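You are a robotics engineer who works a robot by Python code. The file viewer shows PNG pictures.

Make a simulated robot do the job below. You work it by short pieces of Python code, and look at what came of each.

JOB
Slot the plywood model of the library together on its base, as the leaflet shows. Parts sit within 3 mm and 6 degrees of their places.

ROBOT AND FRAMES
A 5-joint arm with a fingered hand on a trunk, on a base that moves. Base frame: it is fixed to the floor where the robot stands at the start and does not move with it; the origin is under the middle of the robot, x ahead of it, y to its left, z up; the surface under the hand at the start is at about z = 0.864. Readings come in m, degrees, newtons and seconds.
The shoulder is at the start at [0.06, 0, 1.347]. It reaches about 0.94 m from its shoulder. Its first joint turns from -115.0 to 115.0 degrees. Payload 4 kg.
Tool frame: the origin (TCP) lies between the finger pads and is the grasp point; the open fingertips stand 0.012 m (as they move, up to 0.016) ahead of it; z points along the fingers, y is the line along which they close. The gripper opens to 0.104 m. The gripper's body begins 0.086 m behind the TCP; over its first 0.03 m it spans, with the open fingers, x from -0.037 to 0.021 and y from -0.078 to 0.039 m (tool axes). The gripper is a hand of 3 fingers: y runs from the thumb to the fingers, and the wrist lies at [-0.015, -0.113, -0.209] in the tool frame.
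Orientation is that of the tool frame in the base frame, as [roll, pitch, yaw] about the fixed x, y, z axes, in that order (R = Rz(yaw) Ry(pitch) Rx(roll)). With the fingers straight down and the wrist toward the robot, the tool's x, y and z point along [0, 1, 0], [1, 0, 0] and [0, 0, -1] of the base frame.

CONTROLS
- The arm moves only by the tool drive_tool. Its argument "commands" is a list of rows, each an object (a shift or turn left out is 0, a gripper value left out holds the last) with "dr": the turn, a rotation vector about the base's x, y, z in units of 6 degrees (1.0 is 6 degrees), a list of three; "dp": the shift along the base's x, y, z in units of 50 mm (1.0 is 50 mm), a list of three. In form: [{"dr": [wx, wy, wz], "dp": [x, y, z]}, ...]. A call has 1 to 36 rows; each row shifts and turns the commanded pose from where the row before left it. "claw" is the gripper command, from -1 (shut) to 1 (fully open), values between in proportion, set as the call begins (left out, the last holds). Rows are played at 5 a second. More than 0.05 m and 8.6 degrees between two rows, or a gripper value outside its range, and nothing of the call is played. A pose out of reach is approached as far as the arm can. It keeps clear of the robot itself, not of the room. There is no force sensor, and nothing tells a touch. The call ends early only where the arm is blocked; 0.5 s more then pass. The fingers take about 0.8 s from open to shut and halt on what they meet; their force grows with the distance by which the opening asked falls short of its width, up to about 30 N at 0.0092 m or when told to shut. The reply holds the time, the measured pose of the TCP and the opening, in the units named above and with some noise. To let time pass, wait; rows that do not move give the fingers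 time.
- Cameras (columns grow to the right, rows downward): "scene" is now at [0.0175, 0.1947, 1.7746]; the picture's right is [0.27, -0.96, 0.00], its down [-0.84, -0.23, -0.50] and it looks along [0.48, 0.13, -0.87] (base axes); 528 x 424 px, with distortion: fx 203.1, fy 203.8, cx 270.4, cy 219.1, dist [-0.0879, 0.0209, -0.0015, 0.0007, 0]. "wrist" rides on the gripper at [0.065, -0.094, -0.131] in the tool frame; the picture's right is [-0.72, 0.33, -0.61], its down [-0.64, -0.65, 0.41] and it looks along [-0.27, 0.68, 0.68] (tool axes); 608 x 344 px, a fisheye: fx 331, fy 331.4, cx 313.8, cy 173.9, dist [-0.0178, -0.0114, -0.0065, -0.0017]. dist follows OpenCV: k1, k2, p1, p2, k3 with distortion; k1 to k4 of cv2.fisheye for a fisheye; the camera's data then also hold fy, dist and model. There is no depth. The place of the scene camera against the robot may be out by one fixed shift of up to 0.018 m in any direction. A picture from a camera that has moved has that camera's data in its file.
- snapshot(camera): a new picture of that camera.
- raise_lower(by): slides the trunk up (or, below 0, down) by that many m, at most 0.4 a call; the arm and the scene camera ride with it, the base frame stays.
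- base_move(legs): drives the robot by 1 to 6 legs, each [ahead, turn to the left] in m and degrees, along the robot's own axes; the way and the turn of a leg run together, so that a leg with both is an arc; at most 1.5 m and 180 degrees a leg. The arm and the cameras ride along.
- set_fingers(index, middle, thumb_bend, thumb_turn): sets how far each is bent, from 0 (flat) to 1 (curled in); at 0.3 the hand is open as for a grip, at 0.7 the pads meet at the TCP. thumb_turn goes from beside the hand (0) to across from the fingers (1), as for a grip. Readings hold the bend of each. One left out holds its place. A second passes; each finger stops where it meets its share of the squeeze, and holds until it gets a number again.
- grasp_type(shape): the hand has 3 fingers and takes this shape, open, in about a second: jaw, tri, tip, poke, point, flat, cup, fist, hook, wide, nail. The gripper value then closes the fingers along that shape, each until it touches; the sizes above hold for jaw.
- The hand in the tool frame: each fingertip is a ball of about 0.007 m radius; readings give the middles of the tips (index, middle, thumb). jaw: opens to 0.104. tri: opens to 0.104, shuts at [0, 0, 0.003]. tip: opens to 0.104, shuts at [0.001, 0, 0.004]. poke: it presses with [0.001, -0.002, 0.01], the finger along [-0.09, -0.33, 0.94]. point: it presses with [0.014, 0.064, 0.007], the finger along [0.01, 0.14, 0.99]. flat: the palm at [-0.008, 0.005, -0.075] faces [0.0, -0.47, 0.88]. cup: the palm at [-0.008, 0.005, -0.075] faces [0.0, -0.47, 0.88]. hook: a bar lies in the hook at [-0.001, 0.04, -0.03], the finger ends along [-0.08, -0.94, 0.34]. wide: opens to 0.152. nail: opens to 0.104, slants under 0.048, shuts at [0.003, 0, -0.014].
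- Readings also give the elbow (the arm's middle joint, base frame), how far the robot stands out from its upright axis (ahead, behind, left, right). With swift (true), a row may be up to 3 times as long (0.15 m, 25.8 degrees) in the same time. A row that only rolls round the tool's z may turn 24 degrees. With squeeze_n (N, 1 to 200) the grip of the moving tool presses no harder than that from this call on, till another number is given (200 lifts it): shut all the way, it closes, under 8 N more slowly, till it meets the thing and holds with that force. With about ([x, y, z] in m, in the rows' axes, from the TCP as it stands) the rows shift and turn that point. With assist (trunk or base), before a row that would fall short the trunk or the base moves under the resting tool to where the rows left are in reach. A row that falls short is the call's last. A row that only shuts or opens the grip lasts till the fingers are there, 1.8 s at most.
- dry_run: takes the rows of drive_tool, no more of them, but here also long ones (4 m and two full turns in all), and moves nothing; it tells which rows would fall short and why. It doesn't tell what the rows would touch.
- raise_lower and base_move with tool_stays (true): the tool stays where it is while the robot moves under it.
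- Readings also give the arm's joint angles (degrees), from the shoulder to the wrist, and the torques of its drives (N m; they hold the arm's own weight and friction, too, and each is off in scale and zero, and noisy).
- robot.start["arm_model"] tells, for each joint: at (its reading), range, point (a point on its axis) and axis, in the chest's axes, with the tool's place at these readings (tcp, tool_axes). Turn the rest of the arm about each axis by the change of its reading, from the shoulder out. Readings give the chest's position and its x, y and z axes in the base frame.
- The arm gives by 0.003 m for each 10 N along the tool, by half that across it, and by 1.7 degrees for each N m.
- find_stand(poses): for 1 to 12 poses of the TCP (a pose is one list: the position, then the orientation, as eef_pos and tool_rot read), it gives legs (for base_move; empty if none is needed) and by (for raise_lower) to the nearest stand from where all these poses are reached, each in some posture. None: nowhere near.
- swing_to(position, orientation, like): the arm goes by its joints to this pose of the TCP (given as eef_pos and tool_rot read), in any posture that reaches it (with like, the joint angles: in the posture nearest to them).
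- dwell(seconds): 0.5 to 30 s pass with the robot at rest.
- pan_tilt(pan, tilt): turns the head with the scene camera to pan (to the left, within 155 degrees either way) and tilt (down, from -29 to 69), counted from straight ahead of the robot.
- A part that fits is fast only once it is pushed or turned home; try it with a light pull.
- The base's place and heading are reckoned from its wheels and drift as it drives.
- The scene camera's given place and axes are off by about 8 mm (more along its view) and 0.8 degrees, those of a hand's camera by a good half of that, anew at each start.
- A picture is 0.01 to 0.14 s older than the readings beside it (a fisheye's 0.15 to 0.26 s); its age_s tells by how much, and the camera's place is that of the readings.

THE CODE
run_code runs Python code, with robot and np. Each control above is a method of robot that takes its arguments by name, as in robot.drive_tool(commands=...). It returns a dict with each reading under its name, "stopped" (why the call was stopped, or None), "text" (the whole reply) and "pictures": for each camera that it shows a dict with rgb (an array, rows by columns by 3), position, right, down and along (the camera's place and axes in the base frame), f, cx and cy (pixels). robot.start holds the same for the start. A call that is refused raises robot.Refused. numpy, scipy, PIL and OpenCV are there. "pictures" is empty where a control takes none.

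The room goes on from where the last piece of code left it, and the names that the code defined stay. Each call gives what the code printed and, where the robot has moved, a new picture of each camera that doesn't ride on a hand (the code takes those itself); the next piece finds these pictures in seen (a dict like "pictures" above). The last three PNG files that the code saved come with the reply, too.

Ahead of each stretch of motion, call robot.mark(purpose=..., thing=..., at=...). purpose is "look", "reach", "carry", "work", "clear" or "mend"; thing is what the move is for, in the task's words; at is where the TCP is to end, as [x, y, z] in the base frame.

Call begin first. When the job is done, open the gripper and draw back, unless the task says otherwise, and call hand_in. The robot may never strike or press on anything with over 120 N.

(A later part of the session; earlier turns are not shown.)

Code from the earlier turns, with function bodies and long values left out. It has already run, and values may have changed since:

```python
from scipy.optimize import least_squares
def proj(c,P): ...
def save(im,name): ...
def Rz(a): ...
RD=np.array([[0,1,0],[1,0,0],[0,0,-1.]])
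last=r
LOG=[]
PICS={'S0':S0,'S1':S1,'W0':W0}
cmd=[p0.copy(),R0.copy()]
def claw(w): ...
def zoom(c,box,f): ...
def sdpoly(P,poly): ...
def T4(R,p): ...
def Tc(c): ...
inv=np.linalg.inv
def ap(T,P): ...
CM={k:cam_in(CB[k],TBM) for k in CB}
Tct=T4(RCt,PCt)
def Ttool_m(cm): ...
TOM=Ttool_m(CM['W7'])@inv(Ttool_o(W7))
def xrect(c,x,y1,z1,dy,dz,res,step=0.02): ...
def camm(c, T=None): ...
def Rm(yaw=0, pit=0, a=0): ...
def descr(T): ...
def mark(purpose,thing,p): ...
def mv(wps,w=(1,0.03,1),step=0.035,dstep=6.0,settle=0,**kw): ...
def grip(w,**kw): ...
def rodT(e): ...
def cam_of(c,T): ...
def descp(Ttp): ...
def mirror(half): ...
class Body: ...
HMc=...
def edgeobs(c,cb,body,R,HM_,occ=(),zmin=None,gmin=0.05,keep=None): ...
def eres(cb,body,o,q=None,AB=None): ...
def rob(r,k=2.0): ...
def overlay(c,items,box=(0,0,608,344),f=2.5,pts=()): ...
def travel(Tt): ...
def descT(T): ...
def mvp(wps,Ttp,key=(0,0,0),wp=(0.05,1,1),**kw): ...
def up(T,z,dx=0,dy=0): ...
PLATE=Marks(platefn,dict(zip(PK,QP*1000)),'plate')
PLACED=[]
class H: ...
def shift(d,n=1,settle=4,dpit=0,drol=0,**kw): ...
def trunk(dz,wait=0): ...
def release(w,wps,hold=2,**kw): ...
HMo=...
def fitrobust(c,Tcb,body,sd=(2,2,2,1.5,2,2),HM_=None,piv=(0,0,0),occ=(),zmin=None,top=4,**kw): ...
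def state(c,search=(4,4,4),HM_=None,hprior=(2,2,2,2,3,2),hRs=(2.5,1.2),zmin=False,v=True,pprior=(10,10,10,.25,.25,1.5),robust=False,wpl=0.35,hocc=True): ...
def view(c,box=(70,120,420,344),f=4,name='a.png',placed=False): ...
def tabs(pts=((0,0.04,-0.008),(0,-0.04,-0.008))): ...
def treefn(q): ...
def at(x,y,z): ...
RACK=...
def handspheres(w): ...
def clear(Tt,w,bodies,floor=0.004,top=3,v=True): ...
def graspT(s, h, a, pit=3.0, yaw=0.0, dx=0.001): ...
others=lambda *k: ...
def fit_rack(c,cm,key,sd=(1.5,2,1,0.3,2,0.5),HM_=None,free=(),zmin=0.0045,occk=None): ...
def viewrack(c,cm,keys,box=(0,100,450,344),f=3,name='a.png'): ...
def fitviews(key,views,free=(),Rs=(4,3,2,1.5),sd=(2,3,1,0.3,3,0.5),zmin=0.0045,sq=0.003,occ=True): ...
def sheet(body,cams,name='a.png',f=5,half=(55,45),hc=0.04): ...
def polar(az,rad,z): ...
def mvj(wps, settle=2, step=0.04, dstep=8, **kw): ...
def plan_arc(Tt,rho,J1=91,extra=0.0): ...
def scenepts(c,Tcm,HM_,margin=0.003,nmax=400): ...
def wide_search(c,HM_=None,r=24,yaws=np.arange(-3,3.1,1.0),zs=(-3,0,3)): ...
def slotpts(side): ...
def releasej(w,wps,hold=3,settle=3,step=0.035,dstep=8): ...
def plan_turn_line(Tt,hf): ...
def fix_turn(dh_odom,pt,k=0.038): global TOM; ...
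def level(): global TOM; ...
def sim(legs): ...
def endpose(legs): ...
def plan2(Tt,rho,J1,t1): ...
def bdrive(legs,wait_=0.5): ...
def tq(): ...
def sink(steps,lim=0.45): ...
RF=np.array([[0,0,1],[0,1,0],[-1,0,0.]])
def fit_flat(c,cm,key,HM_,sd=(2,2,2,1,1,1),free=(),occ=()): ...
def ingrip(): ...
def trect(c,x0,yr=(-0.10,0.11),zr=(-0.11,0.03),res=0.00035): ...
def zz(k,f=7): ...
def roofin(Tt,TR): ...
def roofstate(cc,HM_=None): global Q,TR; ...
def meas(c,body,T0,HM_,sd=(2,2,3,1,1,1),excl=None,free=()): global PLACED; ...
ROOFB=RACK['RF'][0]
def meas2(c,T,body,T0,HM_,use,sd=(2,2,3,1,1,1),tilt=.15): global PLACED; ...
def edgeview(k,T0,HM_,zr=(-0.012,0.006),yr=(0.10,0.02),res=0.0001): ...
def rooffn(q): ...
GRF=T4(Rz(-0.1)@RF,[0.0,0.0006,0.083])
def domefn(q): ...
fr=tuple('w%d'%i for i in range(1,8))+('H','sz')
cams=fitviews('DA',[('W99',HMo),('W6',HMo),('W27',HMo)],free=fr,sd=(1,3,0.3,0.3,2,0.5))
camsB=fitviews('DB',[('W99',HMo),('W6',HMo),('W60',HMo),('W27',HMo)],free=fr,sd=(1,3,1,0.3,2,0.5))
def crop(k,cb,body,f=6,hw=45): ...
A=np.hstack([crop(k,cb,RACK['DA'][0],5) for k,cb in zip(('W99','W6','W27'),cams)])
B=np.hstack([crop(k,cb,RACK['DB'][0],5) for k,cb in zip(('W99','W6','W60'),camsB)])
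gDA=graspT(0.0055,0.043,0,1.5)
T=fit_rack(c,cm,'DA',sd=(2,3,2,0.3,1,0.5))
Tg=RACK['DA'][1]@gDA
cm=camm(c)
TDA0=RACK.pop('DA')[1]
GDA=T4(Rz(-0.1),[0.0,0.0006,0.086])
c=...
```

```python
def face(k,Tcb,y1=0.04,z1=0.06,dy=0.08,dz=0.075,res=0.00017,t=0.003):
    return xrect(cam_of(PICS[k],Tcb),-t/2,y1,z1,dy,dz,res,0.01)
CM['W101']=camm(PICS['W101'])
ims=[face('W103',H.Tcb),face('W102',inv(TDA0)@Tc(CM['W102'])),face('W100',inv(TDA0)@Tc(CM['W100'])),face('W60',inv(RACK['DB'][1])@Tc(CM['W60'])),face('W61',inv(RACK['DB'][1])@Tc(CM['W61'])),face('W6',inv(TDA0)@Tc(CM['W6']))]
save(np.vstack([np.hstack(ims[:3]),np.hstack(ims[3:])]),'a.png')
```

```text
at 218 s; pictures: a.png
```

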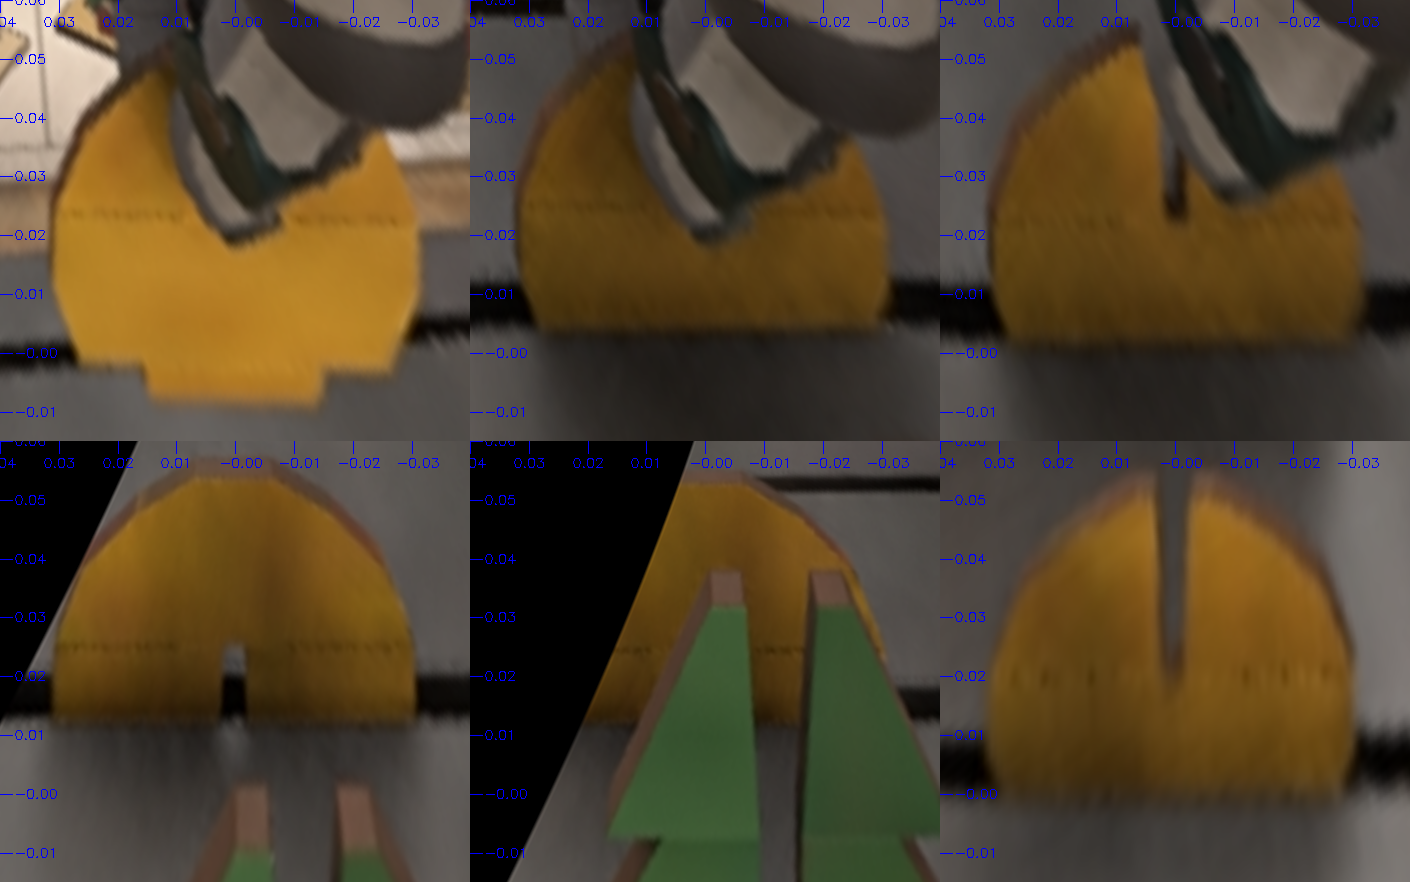

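```python
def domefn(q):
    t=[(q['w0'],0)]+[(q['w%d'%i],q['h%d'%i]) for i in range(1,6)]; w=q['ws']; ch=q['ch']
    if q['low']: half=[(q['hw']-q['tc'],-q['tb']),(q['hw'],-q['tb']+q['tc']),(q['hw'],0)]+t+[(w+1,q['H']),(w,q['H']-1.5),(w,q['sz'])]
    else: half=[(w,q['sb']),(w,ch),(w+ch,0)]+t+[(0.5,q['H'])]
    return mirror(half),[]
QD=dict(w0=26.5,w1=31,h1=14.5,w2=30.5,h2=27,w3=25.5,h3=39.5,w4=16.5,h4=49.5,w5=6.5,h5=55,H=55.3,sz=25,sb=25,ch=1.5,hw=15,tb=6,tc=1,ws=1.85)
DAB=Body(domefn,{**QD,'low':1},name='dome A'); DBB=Body(domefn,{**QD,'low':0},name='dome B'); DAB.piv=(0,0.0055,0.042)
def jointfit(V,G,bodies,free,Rs=(3,2,1.5,1.2),sq=0.002,extra=None):
    # V: (picture, camera->frame, group, mask, zmin in frame, camera slack mm, occluders in frame); G: group -> [body, pose in frame, sd6]
    names=list(G); q0={n:bodies[0].q[n] for n in free}; ng=6*len(names); nf=ng+len(free); x=np.zeros(nf+3*len(V))
    pr=np.concatenate([np.r_[np.array(G[n][2][:3])*1e-3,np.radians(G[n][2][3:])] for n in names]+[[sq]*len(free)]+[[v[5]*1e-3+1e-6]*3 for v in V])
    qof=lambda x,b:{**b.q,**{n:q0[n]+x[ng+i]*1e3 for i,n in enumerate(free)}}
    def Tg_(x,n):
        k=names.index(n); pv=at(*getattr(G[n][0],'piv',(0,0,0))); return G[n][1]@pv@rodT(x[6*k:6*k+6])@inv(pv)
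    cams=lambda x:[cam_of(PICS[v[0]],inv(Tg_(x,v[2]))@at(*x[nf+3*i:nf+3*i+3])@v[1]) for i,v in enumerate(V)]
    for R in Rs:
        for b in bodies: b.q=qof(x,b)
        O=[edgeobs(PICS[v[0]],cb,G[v[2]][0],R,v[3],[(b,inv(Tb)@Tg_(x,v[2])) for b,Tb in v[6]],zmin=None if v[4] is None else v[4]-Tg_(x,v[2])[2,3],gmin=0.03) for v,cb in zip(V,cams(x))]; s0=max(0.25,R/6)
        f=lambda x:[eres(cb,G[v[2]][0],o,qof(x,G[v[2]][0])) if len(o['q']) else np.zeros(0) for v,cb,o in zip(V,cams(x),O)]
        s=least_squares(lambda x:np.concatenate([rob(r/s0)*np.maximum(o['w'],0.3)*0.6 for r,o in zip(f(x),O)]+[x/pr]+([extra({n:Tg_(x,n) for n in names})] if extra else [])),x,x_scale=1e-3); x=s.x
    for b in bodies: b.q=qof(x,b)
    sd=np.sqrt(np.diag(inv(s.jac.T@s.jac)))
    for o,r in zip(O,f(x)): o['r']=r
    print([(v[0],v[2],len(r),round(float(np.median(np.abs(r))),2)) for v,r in zip(V,f(x)) if len(r)]); print({n:(round(float(bodies[0].q[n]),2),round(sd[ng+i]*1e3,2)) for i,n in enumerate(free)})
    out={n:Tg_(x,n) for n in names}
    for k,n in enumerate(names): print(' ',n,descT(out[n]),'sd',(sd[6*k:6*k+6]*[1e3,1e3,1e3,57.3,57.3,57.3]).round(2))
    return out,cams(x),O
trees=[RACK[k] for k in ('TA1','TB1','TA2','TB2')]
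FH=T4(RD,[0,0,0])  # hand frame with model-like axes
Th=FH@Tct@inv(H.Tcb)@at(0,0,-0.002)
G={'A':[DAB,TDA0@at(0,0,-0.002),(0.7,2,0.7,0.3,1,0.5)],'B':[DBB,RACK['DB'][1],(0.7,2,0.7,0.3,1,0.5)],'h':[DAB,Th,(1,2,2,3,4,4)]}
V=[(k,Tc(CM[k]),'A',hm,0.0045,0.6,trees) for k,hm in (('W99',HMo),('W100',HMo),('W102',HMc),('W6',HMo),('W27',HMo))]+[(k,Tc(CM[k]),'B',hm,0.0045,0.6,trees) for k,hm in (('W99',HMo),('W60',HMo),('W61',HMo),('W6',HMo),('W100',HMo))]+[('W103',FH@Tct,'h',HMc,None,0,[])]
fr=('w0','w1','h1','w2','h2','w3','h3','w4','h4','w5','h5','H','sz','sb','hw','tb','tc')
out,cams,O=jointfit(V,G,[DAB,DBB],fr)
def cropb(k,cb,body,o,f=5,hw=45,ctr=(0,0,0.025)):
    q=proj(cb,np.array([ctr]))[0]; b=np.array([q[0]-hw,q[1]-hw*.8,0,0]).astype(int); b[2]=b[0]+2*hw; b[3]=b[1]+int(1.6*hw)
    return overlay(PICS[k],[(body,Tc(cb),(0,255,255))],b,f,[o])
save(np.vstack([np.hstack([cropb(V[i][0],cams[i],G[V[i][2]][0],O[i],5,65) for i in ii]) for ii in ((10,2),(6,1))]),'a.png')
```

```text
[('W99', 'A', 65, 0.18), ('W100', 'A', 79, 0.21), ('W102', 'A', 75, 0.29), ('W6', 'A', 63, 0.26), ('W27', 'A', 90, 0.23), ('W99', 'B', 48, 0.22), ('W60', 'B', 111, 0.1), ('W61', 'B', 27, 0.35), ('W6', 'B', 54, 0.26), ('W100', 'B', 77, 0.25), ('W103', 'h', 113, 0.09)]
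{'w0': (25.95, np.float64(0.24)), 'w1': (30.99, np.float64(0.14)), 'h1': (12.94, np.float64(0.55)), 'w2': (30.59, np.float64(0.16)), 'h2': (26.08, np.float64(0.59)), 'w3': (25.76, np.float64(0.26)), 'h3': (38.88, np.float64(0.52)), 'w4': (16.61, np.float64(0.38)), 'h4': (48.24, np.float64(0.52)), 'w5': (6.62, np.float64(0.42)), 'h5': (54.41, np.float64(0.5)), 'H': (54.3, np.float64(0.51)), 'sz': (24.74, np.float64(0.47)), 'sb': (25.95, np.float64(0.59)), 'hw': (14.85, np.float64(0.23)), 'tb': (5.79, np.float64(0.2)), 'tc': (0.99, np.float64(2.0))}
  A p [  19.97 -346.21   -0.17] rot [ 0.08  0.63 -0.59] sd [0.34 0.29 0.51 0.23 0.3  0.15]
  B p [  19.64 -435.8    -7.12] rot [-0.05 -0.59 -0.23] sd [0.38 0.37 0.5  0.25 0.34 0.16]
  h p [ -3.33  -5.98 -44.48] rot [-0.81  3.31 -4.07] sd [0.45 0.26 0.71 0.5  0.43 0.3 ]
at 218 s; pictures: a.png
```

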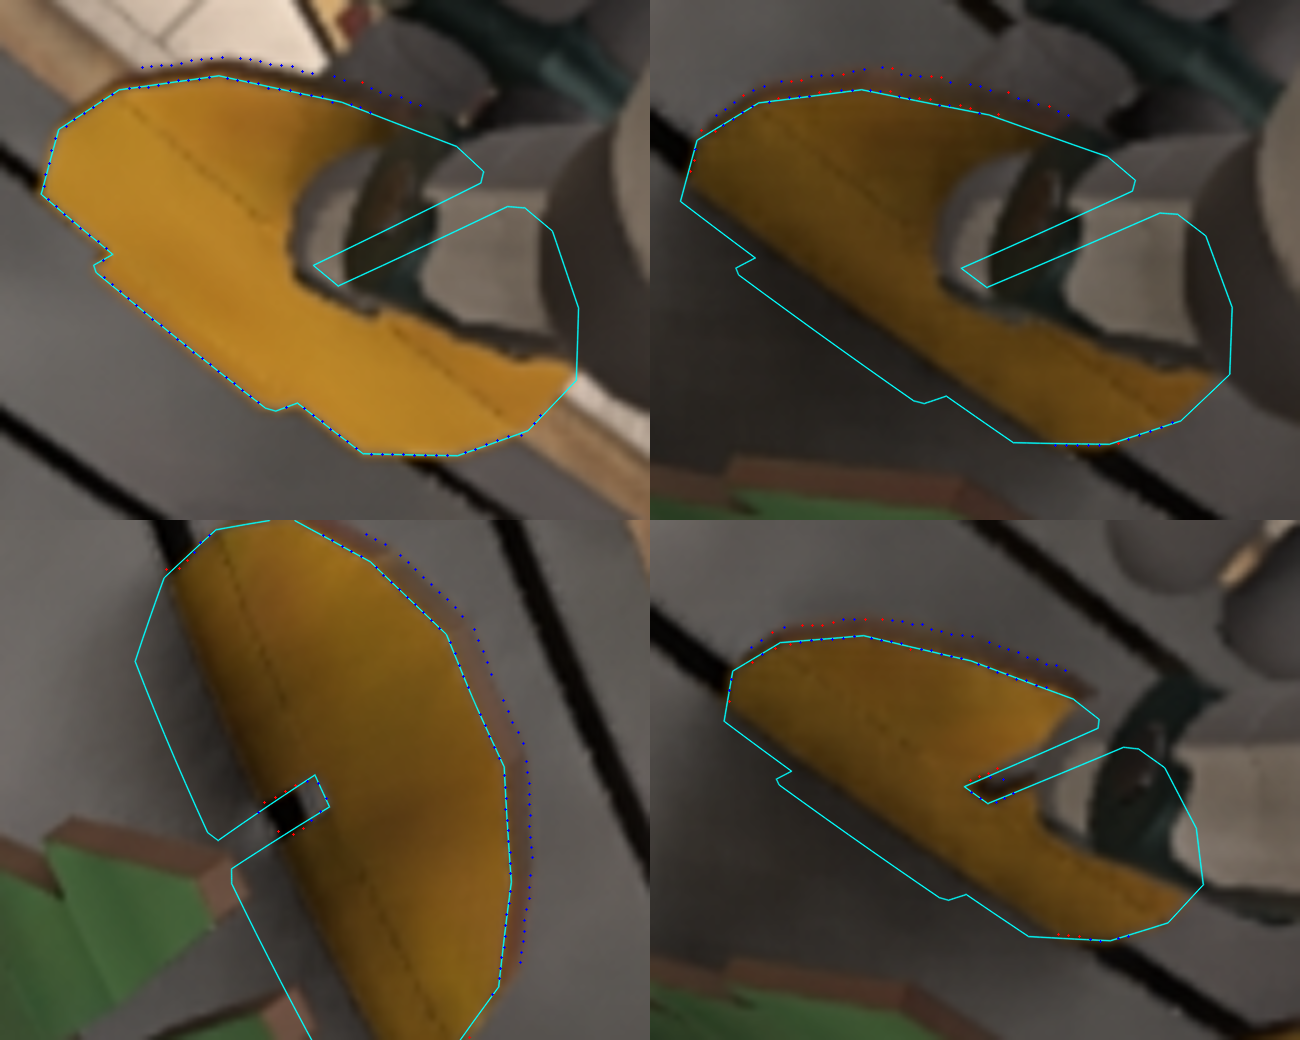

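```python
RACK['DB']=(DBB,out['B']); H.body=DAB; H.Ttp=inv(FH)@out['h']; H.Tcb=inv(H.Ttp)@Tct
level(); Tt=GDA@inv(H.Ttp); print(descr(Tt)); s=travel(Tt)
c=bdrive([[s,0]])
cm=state(c,search=(8,8,6),robust=True,hprior=(1,1,1,2,2,2))
view(c,(20,100,420,344),3.3,placed=True)
```

```text
p [  0.36   6.08 130.67] yaw 3.95 pit 3.33 a 0.69
travel -0.3019 wrist radial 0.379 azimuth 4.81
W104 t 220.2   base [ -0.5035  -0.2939 -90.4477] -> [ -0.5014  -0.0014 -90.8397]
  fit dome A n 112 mad 0.17 e [ 0.02 -0.02 -0.02  0.02  0.01 -0.  ] sd [0.32 0.18 0.49 0.42 0.2  0.23] 
  scene plate:128/0.06 front wall:59/0.42 back wall:38/0.13 side wall L:15/0.62 roof:438/0.18 e [-0.66  0.21  0.5  -0.29  0.29 -0.1 ] sd [0.06 0.09 0.15 0.11 0.07 0.06]
  tool p [  6.58 -55.4  160.33] yaw -0.27 pit 1.31 a -0.11  vis-read [-1.1 -0.  -2.7]
   in hand (fwd,left,up) [ -2.92  -6.59 -45.06] rot xyz [-0.98  2.81 -4.33]
   PART vs goal p [  4.65 -62.67  29.23] rot [-1.04  1.51 -4.51]
at 220 s; pictures: scene, a.png
```

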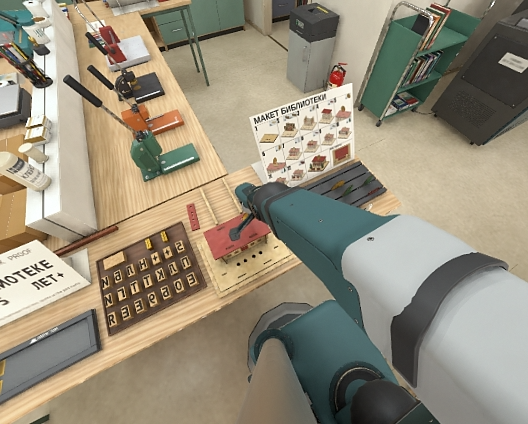

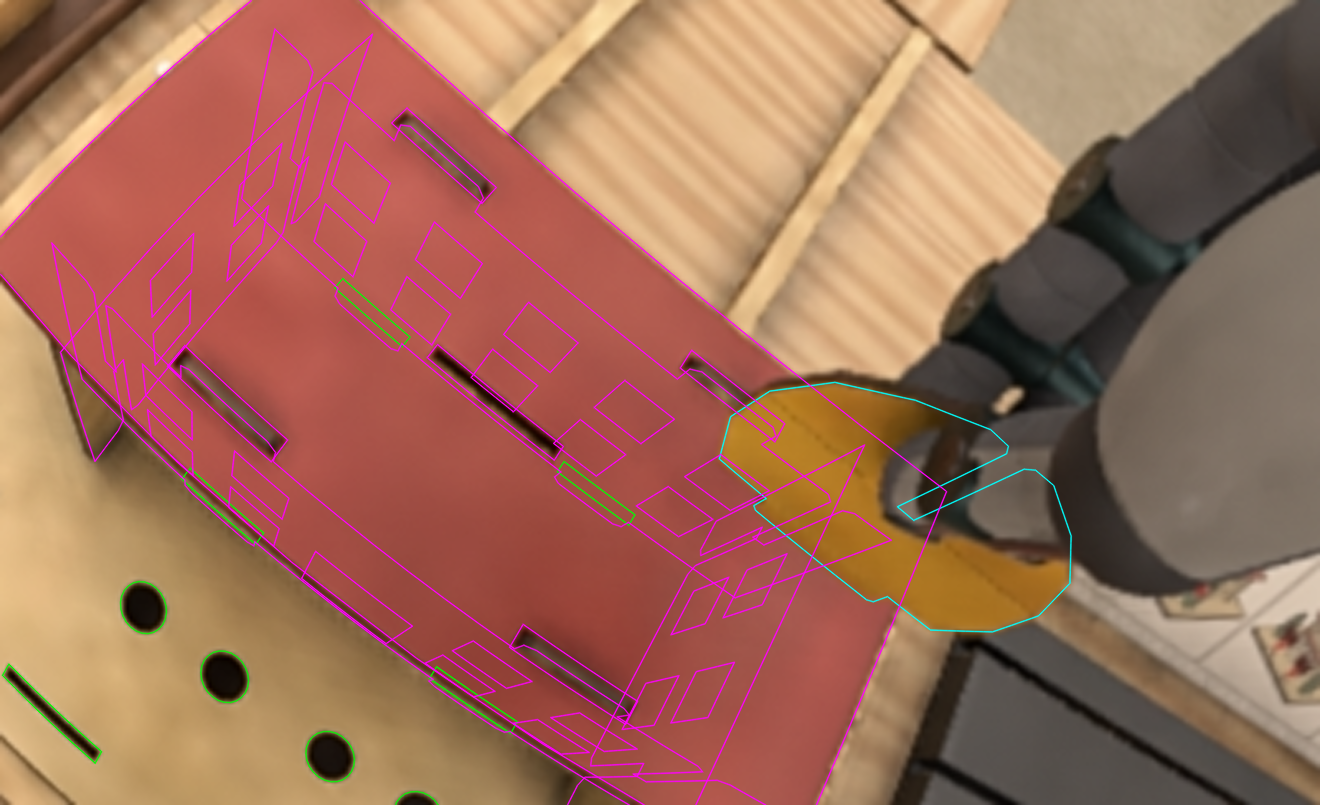

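```python
hb,ht=H.body,H.Tcb.copy()
HMd=HMc.copy(); HMd[205:298,232:352]=True
Tp,T,o=meas(c,ROOFB,GRF,HMd,free=('L','W','w','wc','lc','l','a')); print(descT(T4(Tp[:3,:3]@RF.T,Tp[:3,3])))
H.body,H.Tcb=hb,ht
```

```text
fit roof n 481 mad 0.15 e [ 0.13 -0.01  0.13 -0.02  0.07 -0.01] sd [0.33 0.05 0.15 0.04 0.16 0.08] {'L': 96.05, 'W': 50.16, 'w': 2.61, 'wc': 1.5, 'lc': 15.62, 'l': 12.94, 'a': 35.45}
  scene plate:128/0.07 e [-0.03 -0.07 -0.11 -0.01 -0.   -0.05] sd [0.07 0.11 0.57 0.24 0.25 0.07]
p [ 0.25  0.59 83.03] rot [0.16 0.42 0.04]
at 220 s; pictures: none, as the robot has not moved
```

```python
GRF=T4(RF,[0.0002,0.0006,0.083]); PLACED[4]=(ROOFB,GRF); GDA=at(0.0002,0.0006,0.086); H.goal=GDA
WALLS=PLACED[:4]; PLACED[:]=[WALLS[0],WALLS[2],WALLS[3],(ROOFB,GRF)]
cm=state(c,search=None,robust=True,hprior=(1,1,1,2,2,2),wpl=0.8); level()
KD=[(0,0.014,-0.006),(0,-0.014,-0.006)]
c=mvp([(up(GDA,0.022,0,-0.008),0.035),(up(GDA,0.0095),0.012)],H.Ttp,key=(0,0,-0.006),settle=4)
cm=state(c,search=(3,3,3),robust=True,hprior=(0.5,0.5,0.5,1,1,1),wpl=0.8); tabs(KD)
def near(c,box,f=9,name='a.png'):
    T=Tc(CM[c['name']]); it=[(H.body,H.Tcb,(0,255,255)),(PLATE,T,(0,255,0))]+[(b,inv(Tp)@T,(255,0,255)) for b,Tp in PLACED if not b.name.endswith(('wall','L','R'))]
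    save(np.hstack([zoom(c,box,f),overlay(c,it,box,f)]),name)
near(c,(225,225,310,310),8)
```

```text
fit dome A n 112 mad 0.18 e [-0.01 -0.01  0.03  0.04  0.    0.02] sd [0.32 0.18 0.49 0.42 0.2  0.23] 
  scene plate:128/0.06 front wall:59/0.37 side wall L:15/0.63 roof:462/0.16 e [-0.06 -0.02 -0.18 -0.04  0.06 -0.04] sd [0.05 0.06 0.07 0.07 0.04 0.04]
  tool p [  6.52 -55.5  160.48] yaw -0.23 pit 1.37 a -0.07  vis-read [-0.1 -0.1  0.1]
   in hand (fwd,left,up) [ -2.91  -6.6  -45.09] rot xyz [-1.    2.82 -4.34]
   PART vs goal p [  4.46 -62.75  29.35] rot [-1.01  1.45 -4.58]
 part turn left [0.44 0.   0.  ]
W105 t 221.9   | rd-cmd [ 0.4  -0.6  -1.87] [ 0.19  0.13 -0.08] res [-0.  0. -0.] open 0.0 tq [-0.38, -11.3, -6.24, -0.87, 0.06]
  fit dome A n 113 mad 0.13 e [-0.07  0.09  0.02 -0.18 -0.07 -0.06] sd [0.26 0.18 0.37 0.41 0.16 0.22] 
  scene plate:61/0.22 front wall:88/0.24 side wall L:30/0.91 roof:405/0.17 e [-0.38 -0.32 -0.48 -0.22  0.24 -0.03] sd [0.06 0.07 0.08 0.06 0.03 0.04]
  tool p [  1.6    6.34 139.46] yaw 4.23 pit 3.03 a 1.73 vis-aim [ 1.19  0.2  -1.36] [ 0.41 -0.11 -0.05] vis-read [0.8 0.8 0.5]
   in hand (fwd,left,up) [ -2.79  -6.78 -44.89] rot xyz [-1.42  2.39 -4.46]
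   PART vs goal p [1.4  0.3  8.29] rot [ 0.44 -0.55 -0.18]
   keys [[1.5, 0.34, 8.4], [1.41, 0.34, 8.18]]
at 222 s; pictures: scene, a.png
```

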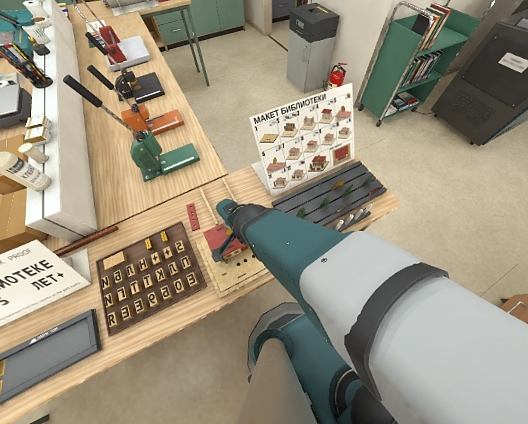

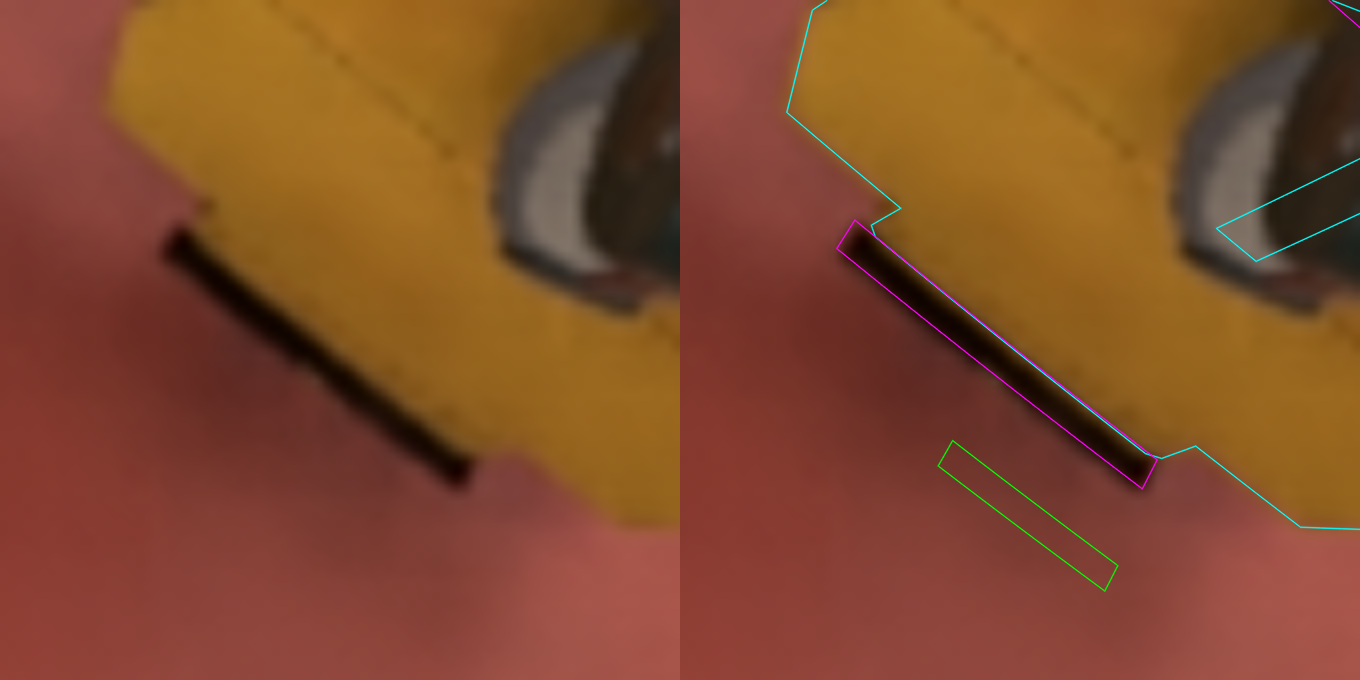

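```python
c=shift([-1.45,-0.3,0])
cm=state(c,search=(2,2,2),robust=True,hprior=(0.4,0.4,0.4,1,1,1),wpl=0.8); tabs(KD); near(c,(225,225,310,310),8)
```

```text
W106 t 223.0   shift [-1.45 -0.3   0.  ] dJ [ 0.  -0.3  0.3  0.   0. ] tq [-0.43, -11.6, -6.07, -0.82, 0.06]
  fit dome A n 109 mad 0.12 e [ 0.   -0.02  0.03  0.03  0.03  0.03] sd [0.22 0.17 0.31 0.36 0.15 0.21] 
  scene plate:64/0.18 front wall:91/0.26 side wall L:30/0.94 roof:414/0.18 e [-0.14 -0.26  0.47 -0.05  0.05  0.03] sd [0.06 0.07 0.08 0.06 0.03 0.04]
  tool p [ -0.21   6.02 139.7 ] yaw 4.23 pit 3.06 a 1.73 vis-aim [-0.36 -0.02  0.25] [ 0.01 -0.03  0.02] vis-read [ 0.  -0.9 -0.5]
   in hand (fwd,left,up) [ -2.71  -7.45 -44.65] rot xyz [-2.17  2.39 -3.96]
   PART vs goal p [-0.27 -0.69  8.77] rot [-0.31 -0.63  0.3 ]
   keys [[-0.28, -0.72, 8.7], [-0.13, -0.72, 8.85]]
at 223 s; pictures: scene, a.png
```

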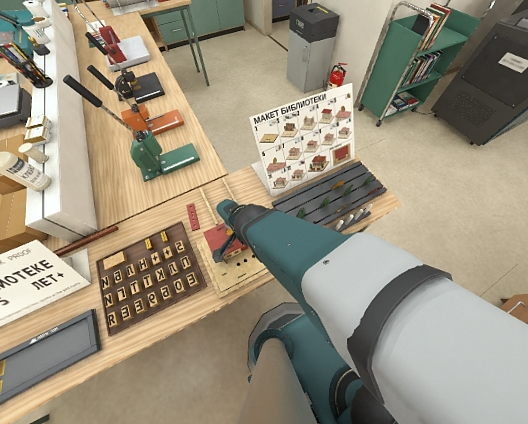

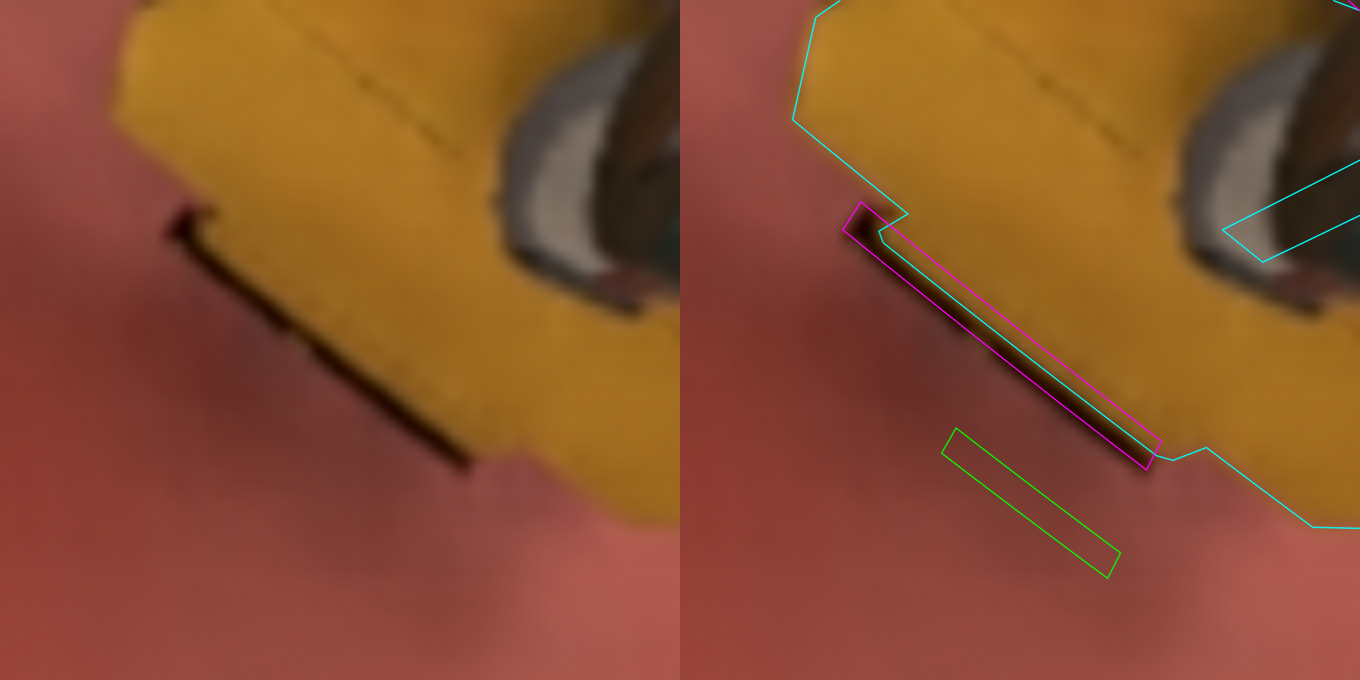

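```python
mark('work','dome A',(GDA@inv(H.Ttp))[:3,3])
c=trunk(-4.5,wait=0.5)
cm=state(c,search=(2,2,2),robust=True,hprior=(0.7,0.7,0.7,2,2,2),wpl=0.8,zmin=0.0865); tabs(KD); near(c,(225,225,310,310),8)
```

```text
W107 t 224.3   trunk -4.5 read -4.3 dJ [ 0.   0.1  0.  -0.2  0. ] tq [-0.33, -11.68, -6.01, -0.82, 0.06]
  fit dome A n 93 mad 0.14 e [-0. -0.  0. -0. -0. -0.] sd [0.35 0.2  0.5  0.44 0.22 0.24] 
  scene plate:64/0.28 front wall:95/0.23 side wall L:32/0.92 roof:382/0.15 e [-0.32 -0.06  0.43  0.17  0.   -0.02] sd [0.06 0.07 0.07 0.06 0.03 0.04]
  tool p [  0.07   6.3  134.93] yaw 4.20 pit 3.07 a 1.62 vis-aim [ 0.28  0.28 -0.28] [-0.11 -0.02 -0.04] vis-read [ 0.3 -0.5 -0.5]
   in hand (fwd,left,up) [ -2.84  -7.3  -44.27] rot xyz [-1.94  2.34 -3.85]
   PART vs goal p [-0.14 -0.36  4.38] rot [-0.2  -0.68  0.37]
   keys [[-0.16, -0.39, 4.33], [0.02, -0.38, 4.43]]
at 224 s; pictures: scene, a.png
```

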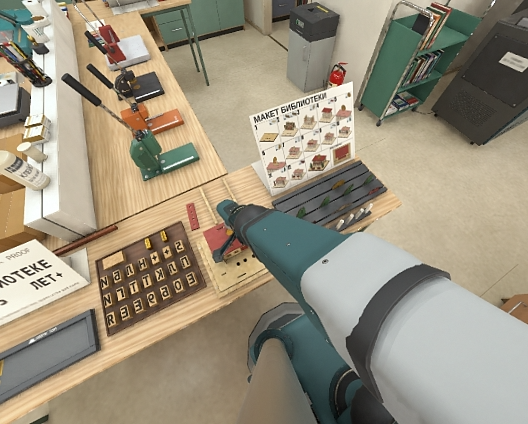

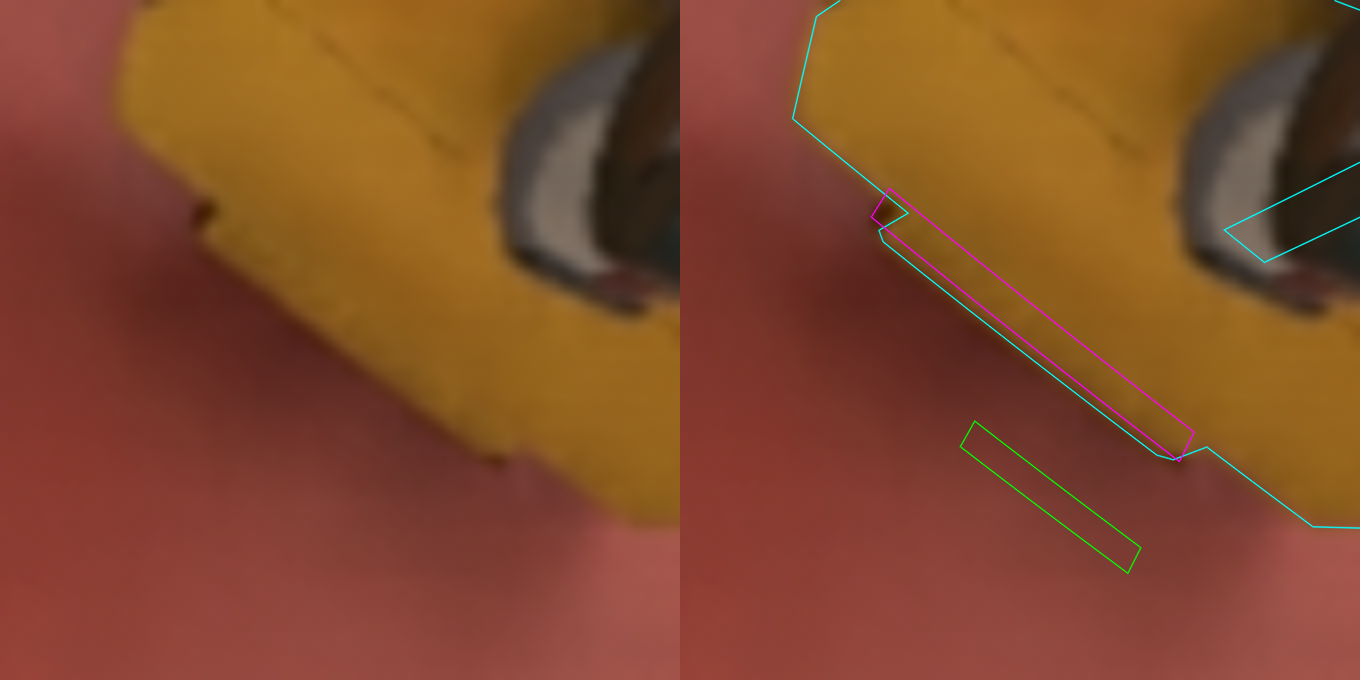

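```python
c=sink([-5.5])
cm=state(c,search=(2,2,2),robust=True,hprior=(0.7,0.7,1.2,2,2,2),wpl=0.8,zmin=0.0865); tabs(KD); near(c,(225,225,310,310),8)
```

```text
trunk -5.5 t 225.1 dtq [ 0.    1.55  1.06  0.21 -0.05] 
W108 t 225.6 tq [-0.45, -11.04, -5.52, -0.7, 0.06]
  fit dome A n 71 mad 0.16 e [-0.04  0.19 -0.02 -0.34  0.18  0.06] sd [0.44 0.31 0.69 0.7  0.38 0.32] 
  scene plate:66/0.11 front wall:96/0.24 side wall L:34/1.21 roof:408/0.14 e [-0.57 -0.49  0.88  0.13 -0.08  0.04] sd [0.06 0.07 0.07 0.06 0.03 0.04]
  tool p [ -0.46   6.36 129.98] yaw 4.20 pit 3.07 a 1.52  vis-read [-1.3  0.8  0.1]
   in hand (fwd,left,up) [ -2.28  -7.92 -43.85] rot xyz [-3.08  1.38 -3.65]
   PART vs goal p [-0.09 -0.98 -0.13] rot [-1.4  -1.7   0.52]
   keys [[-0.03, -1.13, -0.47], [0.22, -1.12, 0.22]]
at 226 s; pictures: scene, a.png
```

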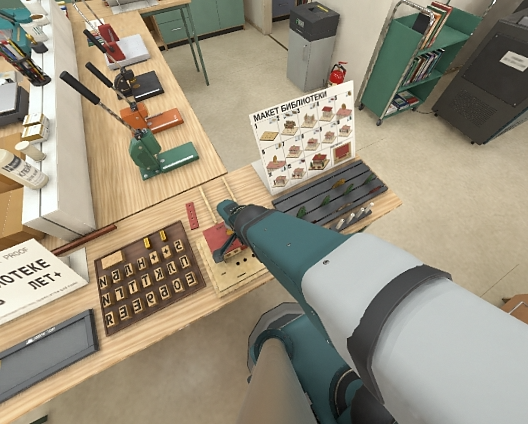

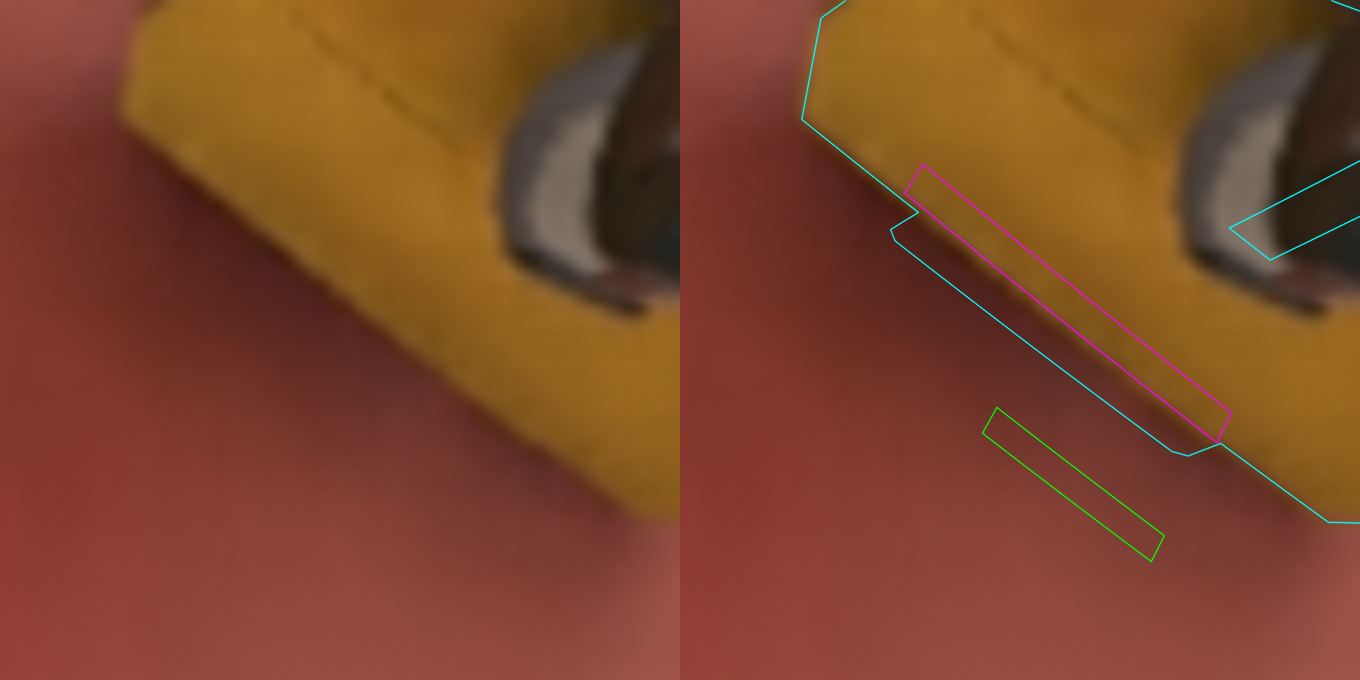

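```python
level(); Tt=TOM@T4(cmd[1],cmd[0]); p=Tt[:3,3]
mark('clear','dome A',p+[-0.005,-0.02,0.055])
c=release(0.016,[(p+[-0.0005,0,0.026],Tt[:3,:3],0.013),(p+[-0.005,-0.02,0.055],Rm(0,1,0),0.03)],hold=3,settle=3,squeeze_n=200)
H.body=None
cm=state(c,search=(3,3,3),HM_=HMo,wpl=0.8)
Tb,o,_=fitrobust(c,inv(GDA)@Tc(cm),DAB,sd=(0.3,0.7,1,1.5,3,1),HM_=HMo,zmin=0.0003); TDA=Tc(cm)@inv(Tb); print(descT(TDA))
save(overlay(c,[(DAB,Tb,(0,255,255)),(ROOFB,inv(GRF)@Tc(cm),(255,0,255))],(150,180,330,320),7,[o]),'a.png')
```

```text
W109 t 228.6   open 0.0151
  scene plate:113/0.07 front wall:62/0.21 side wall L:20/0.97 roof:359/0.21 e [-0.43 -0.39  0.53 -0.13  0.12  0.12] sd [0.06 0.09 0.11 0.08 0.05 0.05]
  tool p [ -5.09 -14.91 186.03] yaw 1.33 pit 0.97 a 1.87 vis-aim [ 0.38 -1.27  1.06] [ 0.04 -0.07  0.04] vis-read [2.  1.  0.4]
  fit dome A n 106 mad 0.16 e [ 0.03 -0.02 -0.07 -0.01  0.01 -0.01] sd [0.23 0.22 0.48 0.35 0.26 0.2 ] 
p [ 0.33  0.28 85.43] rot [ 0.59 -1.17  0.36]
at 229 s; pictures: scene, a.png
```

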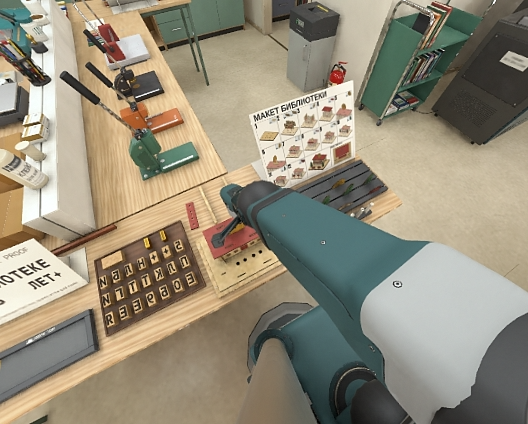

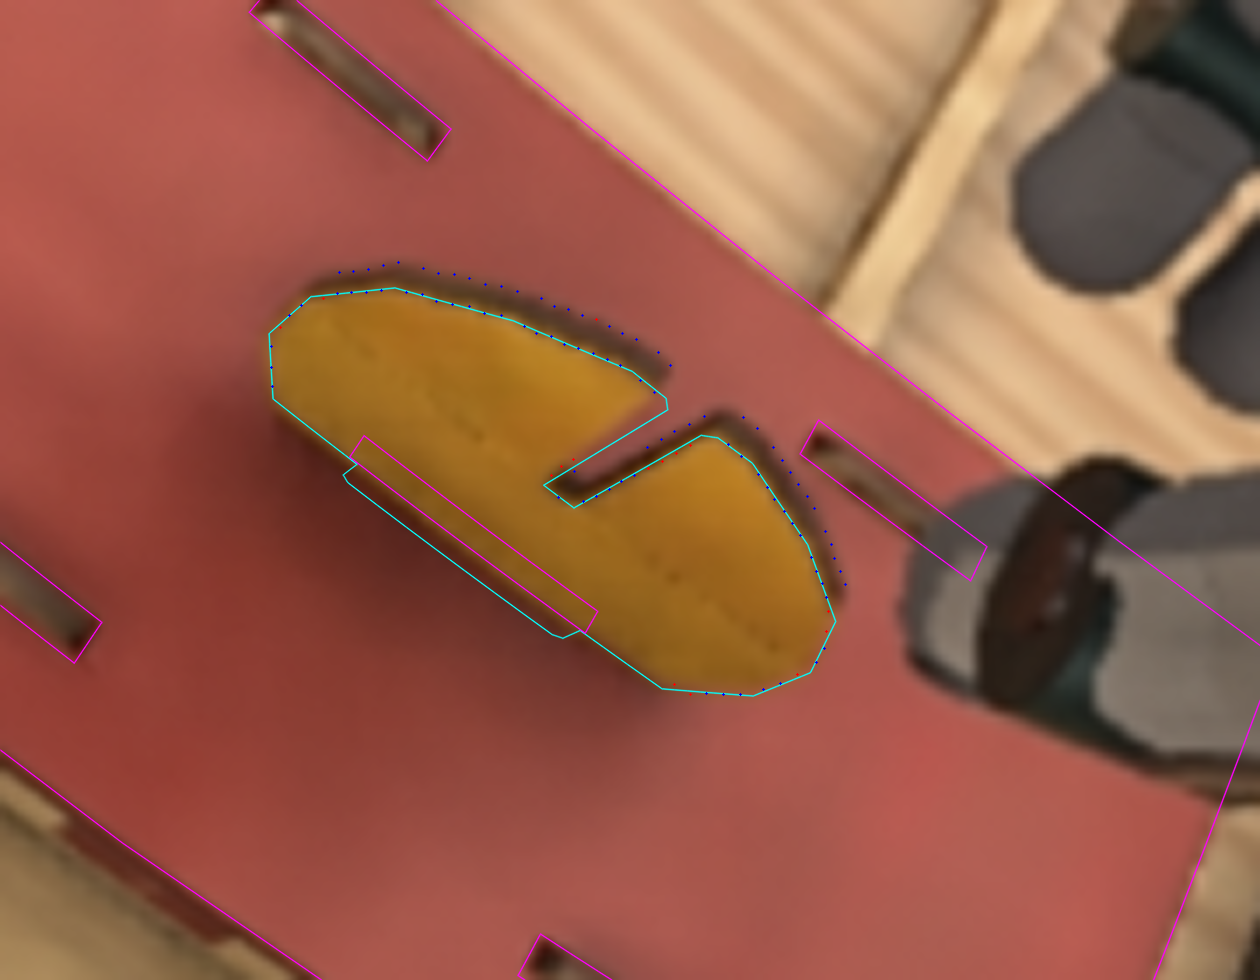

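```python
def domefn(q):
    t=[(q['w0'],0)]+[(q['w%d'%i],q['h%d'%i]) for i in range(1,6)]; w=q['ws']
    if q['low']: half=[(q['hw']-q['tc'],-q['tb']),(q['hw'],-q['tb']+q['tc']),(q['hw'],0)]+t+[(q['wt'],q['H']),(q['wm'],38),(w,q['sz'])]
    else: half=[(w,q['sb']),(q['wn'],q['ch']),(q['wb'],0)]+t+[(0.5,q['H'])]
    return mirror(half),[]
for b in (DAB,DBB): b.fn=domefn; b.q.update(wt=2.8,wm=2.4,wn=2.1,wb=2.8,ch=12)
Tb,o,_=fitrobust(c,inv(TDA)@Tc(cm),DAB,sd=(0.2,0.5,0.4,0.5,2,1),HM_=HMo,zmin=0.0003,free=('wt','wm','ws','sz')); TDA=Tc(cm)@inv(Tb); print(descT(TDA))
PLACED.append((DAB,TDA))
GDB=T4(Rz(90),[0.0,0.0003,0.086])
for a in (-32,-35,-38):
  for s_,h_ in ((0.018,0.041),(0.0195,0.040)):
    g=graspT(s_,h_,a,2.0); Tg=RACK['DB'][1]@g; Tp_=GDB@g
    tips=ap(g,[[0.006,0,0.004],[-0.011,0,0.004],[0,0,0.003]])[:,1:]
    print(a,s_,h_,'tips',(tips*1e3).round(1).tolist(),'margin',(-sdpoly(tips,DBB.geo()[0])*1e3).round(1))
    clear(Tg,0.013,others('DB')); clear(Tp_,0.013,PLACED); travel(Tg)
for L in LOG:
    if 110<L['time']<163: print(L['time'],L['robot x, y, heading'],L['joint angles'],L['chest position'][2],L['opening'])
```

```text
fit dome A n 113 mad 0.15 e [ 0.01 -0.17 -0.   -0.27 -0.01 -0.08] sd [0.17 0.17 0.31 0.26 0.23 0.19] {'wt': 2.96, 'wm': 2.37, 'ws': 1.86, 'sz': 24.83}
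p [ 0.38 -0.03 85.37] rot [-0.61 -1.14  0.72]
-32 0.018 0.041 tips [[21.0, 34.4], [6.6, 43.4], [16.4, 38.5]] margin [6.1 9.4 7. ]
  clear [(13.0, 'tree A2', 'thumb'), (16.9, 'floor', 'index'), (32.2, 'tree B1', 'thumb')]
  clear [(-2.7, 'dome A', 'middle'), (27.9, 'roof', 'index'), (30.5, 'front wall', 'index')]
travel -0.0126 wrist radial 0.484 azimuth -34.07
-32 0.0195 0.04 tips [[22.5, 33.4], [8.1, 42.4], [17.9, 37.5]] margin [5.  9.4 6.6]
  clear [(13.5, 'tree A2', 'thumb'), (15.9, 'floor', 'index'), (30.4, 'tree B1', 'thumb')]
  clear [(-1.1, 'dome A', 'middle'), (26.9, 'roof', 'index'), (29.2, 'front wall', 'index')]
travel -0.0141 wrist radial 0.484 azimuth -34.07
-35 0.018 0.041 tips [[20.6, 34.3], [6.7, 44.0], [16.3, 38.5]] margin [6.4 8.8 7. ]
  clear [(13.2, 'tree A2', 'thumb'), (16.8, 'floor', 'index'), (28.5, 'tree B1', 'thumb')]
  clear [(-2.5, 'dome A', 'middle'), (27.8, 'roof', 'index'), (30.5, 'front wall', 'index')]
travel -0.0447 wrist radial 0.497 azimuth -36.24
-35 0.0195 0.04 tips [[22.1, 33.3], [8.2, 43.0], [17.8, 37.5]] margin [5.4 8.9 6.6]
  clear [(13.7, 'tree A2', 'thumb'), (15.8, 'floor', 'index'), (26.8, 'tree B1', 'thumb')]
  clear [(-1.0, 'dome A', 'middle'), (26.8, 'roof', 'index'), (29.2, 'front wall', 'index')]
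travel -0.0462 wrist radial 0.497 azimuth -36.24
-38 0.018 0.041 tips [[20.3, 34.2], [6.9, 44.6], [16.2, 38.6]] margin [6.8 8.2 7. ]
  clear [(13.3, 'tree A2', 'thumb'), (16.7, 'floor', 'index'), (24.7, 'tree B1', 'thumb')]
  clear [(-2.4, 'dome A', 'middle'), (27.6, 'roof', 'index'), (30.5, 'front wall', 'index')]
travel -0.0759 wrist radial 0.510 azimuth -38.24
-38 0.0195 0.04 tips [[21.8, 33.2], [8.4, 43.6], [17.7, 37.6]] margin [5.8 8.3 6.7]
  clear [(13.9, 'tree A2', 'thumb'), (15.7, 'floor', 'index'), (23.1, 'tree B1', 'thumb')]
  clear [(-0.8, 'dome A', 'middle'), (26.6, 'roof', 'index'), (29.2, 'front wall', 'index')]
travel -0.0774 wrist radial 0.510 azimuth -38.24
110.6 [0.2943, -0.3749, 6.8] [-90.0, 49.9, 0.0, 85.7, 0.0, -9.9, -45.9] 1.2083 0.0168
113.2 [0.2943, -0.375, 6.8] [-56.3, 22.2, 0.0, 130.3, 0.0, -27.2, -46.0] 1.2083 0.0168
118.0 [0.0553, -0.0727, -51.2] [-56.2, 22.2, 0.0, 130.3, 0.0, -27.3, -46.1] 1.2101 0.0168
118.5 [0.0552, -0.0726, -51.2] [-56.2, 22.2, 0.0, 130.3, 0.0, -27.2, -46.1] 1.2096 0.0168
120.0 [0.0553, -0.0727, -51.2] [-55.7, 40.8, 0.0, 110.9, 0.0, -22.9, -45.7] 1.2096 0.0115
121.3 [0.0553, -0.0727, -51.2] [-55.8, 46.0, 0.0, 110.1, 0.0, -28.4, -46.3] 1.2096 0.0115
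122.6 [0.0553, -0.0727, -51.2] [-55.8, 46.0, 0.0, 110.1, 0.0, -28.4, -46.2] 1.2096 0.0
126.2 [0.0553, -0.0727, -51.2] [-91.9, 15.6, 0.0, 137.2, 0.0, -25.0, -46.5] 1.2096 0.0
127.7 [0.0553, -0.0727, -51.2] [-91.9, 15.6, 0.0, 137.1, 0.0, -25.0, -46.4] 1.2096 0.0
134.7 [0.5277, -0.5467, 40.0] [-91.9, 15.5, 0.0, 137.1, 0.0, -24.8, -46.4] 1.2078 0.0
135.2 [0.5275, -0.5468, 40.0] [-91.9, 15.5, 0.0, 137.1, 0.0, -24.8, -46.4] 1.2078 0.0
137.8 [0.5275, -0.5469, 40.0] [-67.6, 52.1, 0.0, 70.5, 0.0, 4.1, -46.4] 1.2078 0.0
139.5 [0.4586, -0.6073, 39.9] [-67.6, 52.0, 0.0, 70.5, 0.0, 4.1, -46.4] 1.208 0.0
140.0 [0.4586, -0.6073, 39.9] [-67.6, 52.0, 0.0, 70.5, 0.0, 4.1, -46.4] 1.208 0.0
141.9 [0.4586, -0.6073, 39.9] [-60.9, 69.2, 0.0, 42.7, 0.0, 11.7, -42.6] 1.208 0.0
143.2 [0.4586, -0.6073, 39.9] [-61.0, 69.4, 0.0, 43.9, 0.0, 10.4, -43.3] 1.208 0.0
144.0 [0.4586, -0.6073, 39.9] [-60.9, 69.3, 0.0, 43.9, 0.0, 10.5, -43.3] 1.1963 0.0
145.0 [0.4586, -0.6073, 39.9] [-61.0, 69.8, 0.0, 43.6, 0.0, 10.3, -43.3] 1.1721 0.0
145.8 [0.4586, -0.6073, 39.9] [-61.0, 69.5, 0.0, 44.0, 0.0, 10.2, -43.3] 1.1561 0.0
146.3 [0.4586, -0.6073, 39.9] [-61.0, 69.5, 0.0, 44.0, 0.0, 10.2, -43.3] 1.1562 0.0
147.2 [0.4586, -0.6073, 39.9] [-61.0, 69.4, 0.0, 43.8, 0.0, 10.6, -43.3] 1.1289 0.0
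147.9 [0.4586, -0.6073, 39.9] [-61.0, 69.2, 0.0, 43.8, 0.0, 10.5, -43.3] 1.1212 0.0
148.5 [0.4586, -0.6073, 39.9] [-61.0, 69.2, 0.0, 43.8, 0.0, 10.5, -43.3] 1.1214 0.0
151.0 [0.4586, -0.6073, 39.9] [-60.7, 52.3, 0.0, 62.2, 0.0, 9.2, -43.6] 1.1213 0.0184
154.5 [0.4586, -0.6073, 39.9] [-90.0, 7.5, 0.0, 121.3, 0.0, 14.0, 0.4] 1.1213 0.0184
162.4 [-0.0353, 0.0054, -51.7] [-89.9, 7.5, 0.0, 121.3, 0.0, 13.9, 0.4] 1.1216 0.0184
162.9 [-0.0352, 0.0053, -51.7] [-89.9, 7.5, 0.0, 121.3, 0.0, 13.9, 0.4] 1.1216 0.0184
at 229 s; pictures: none, as the robot has not moved
```

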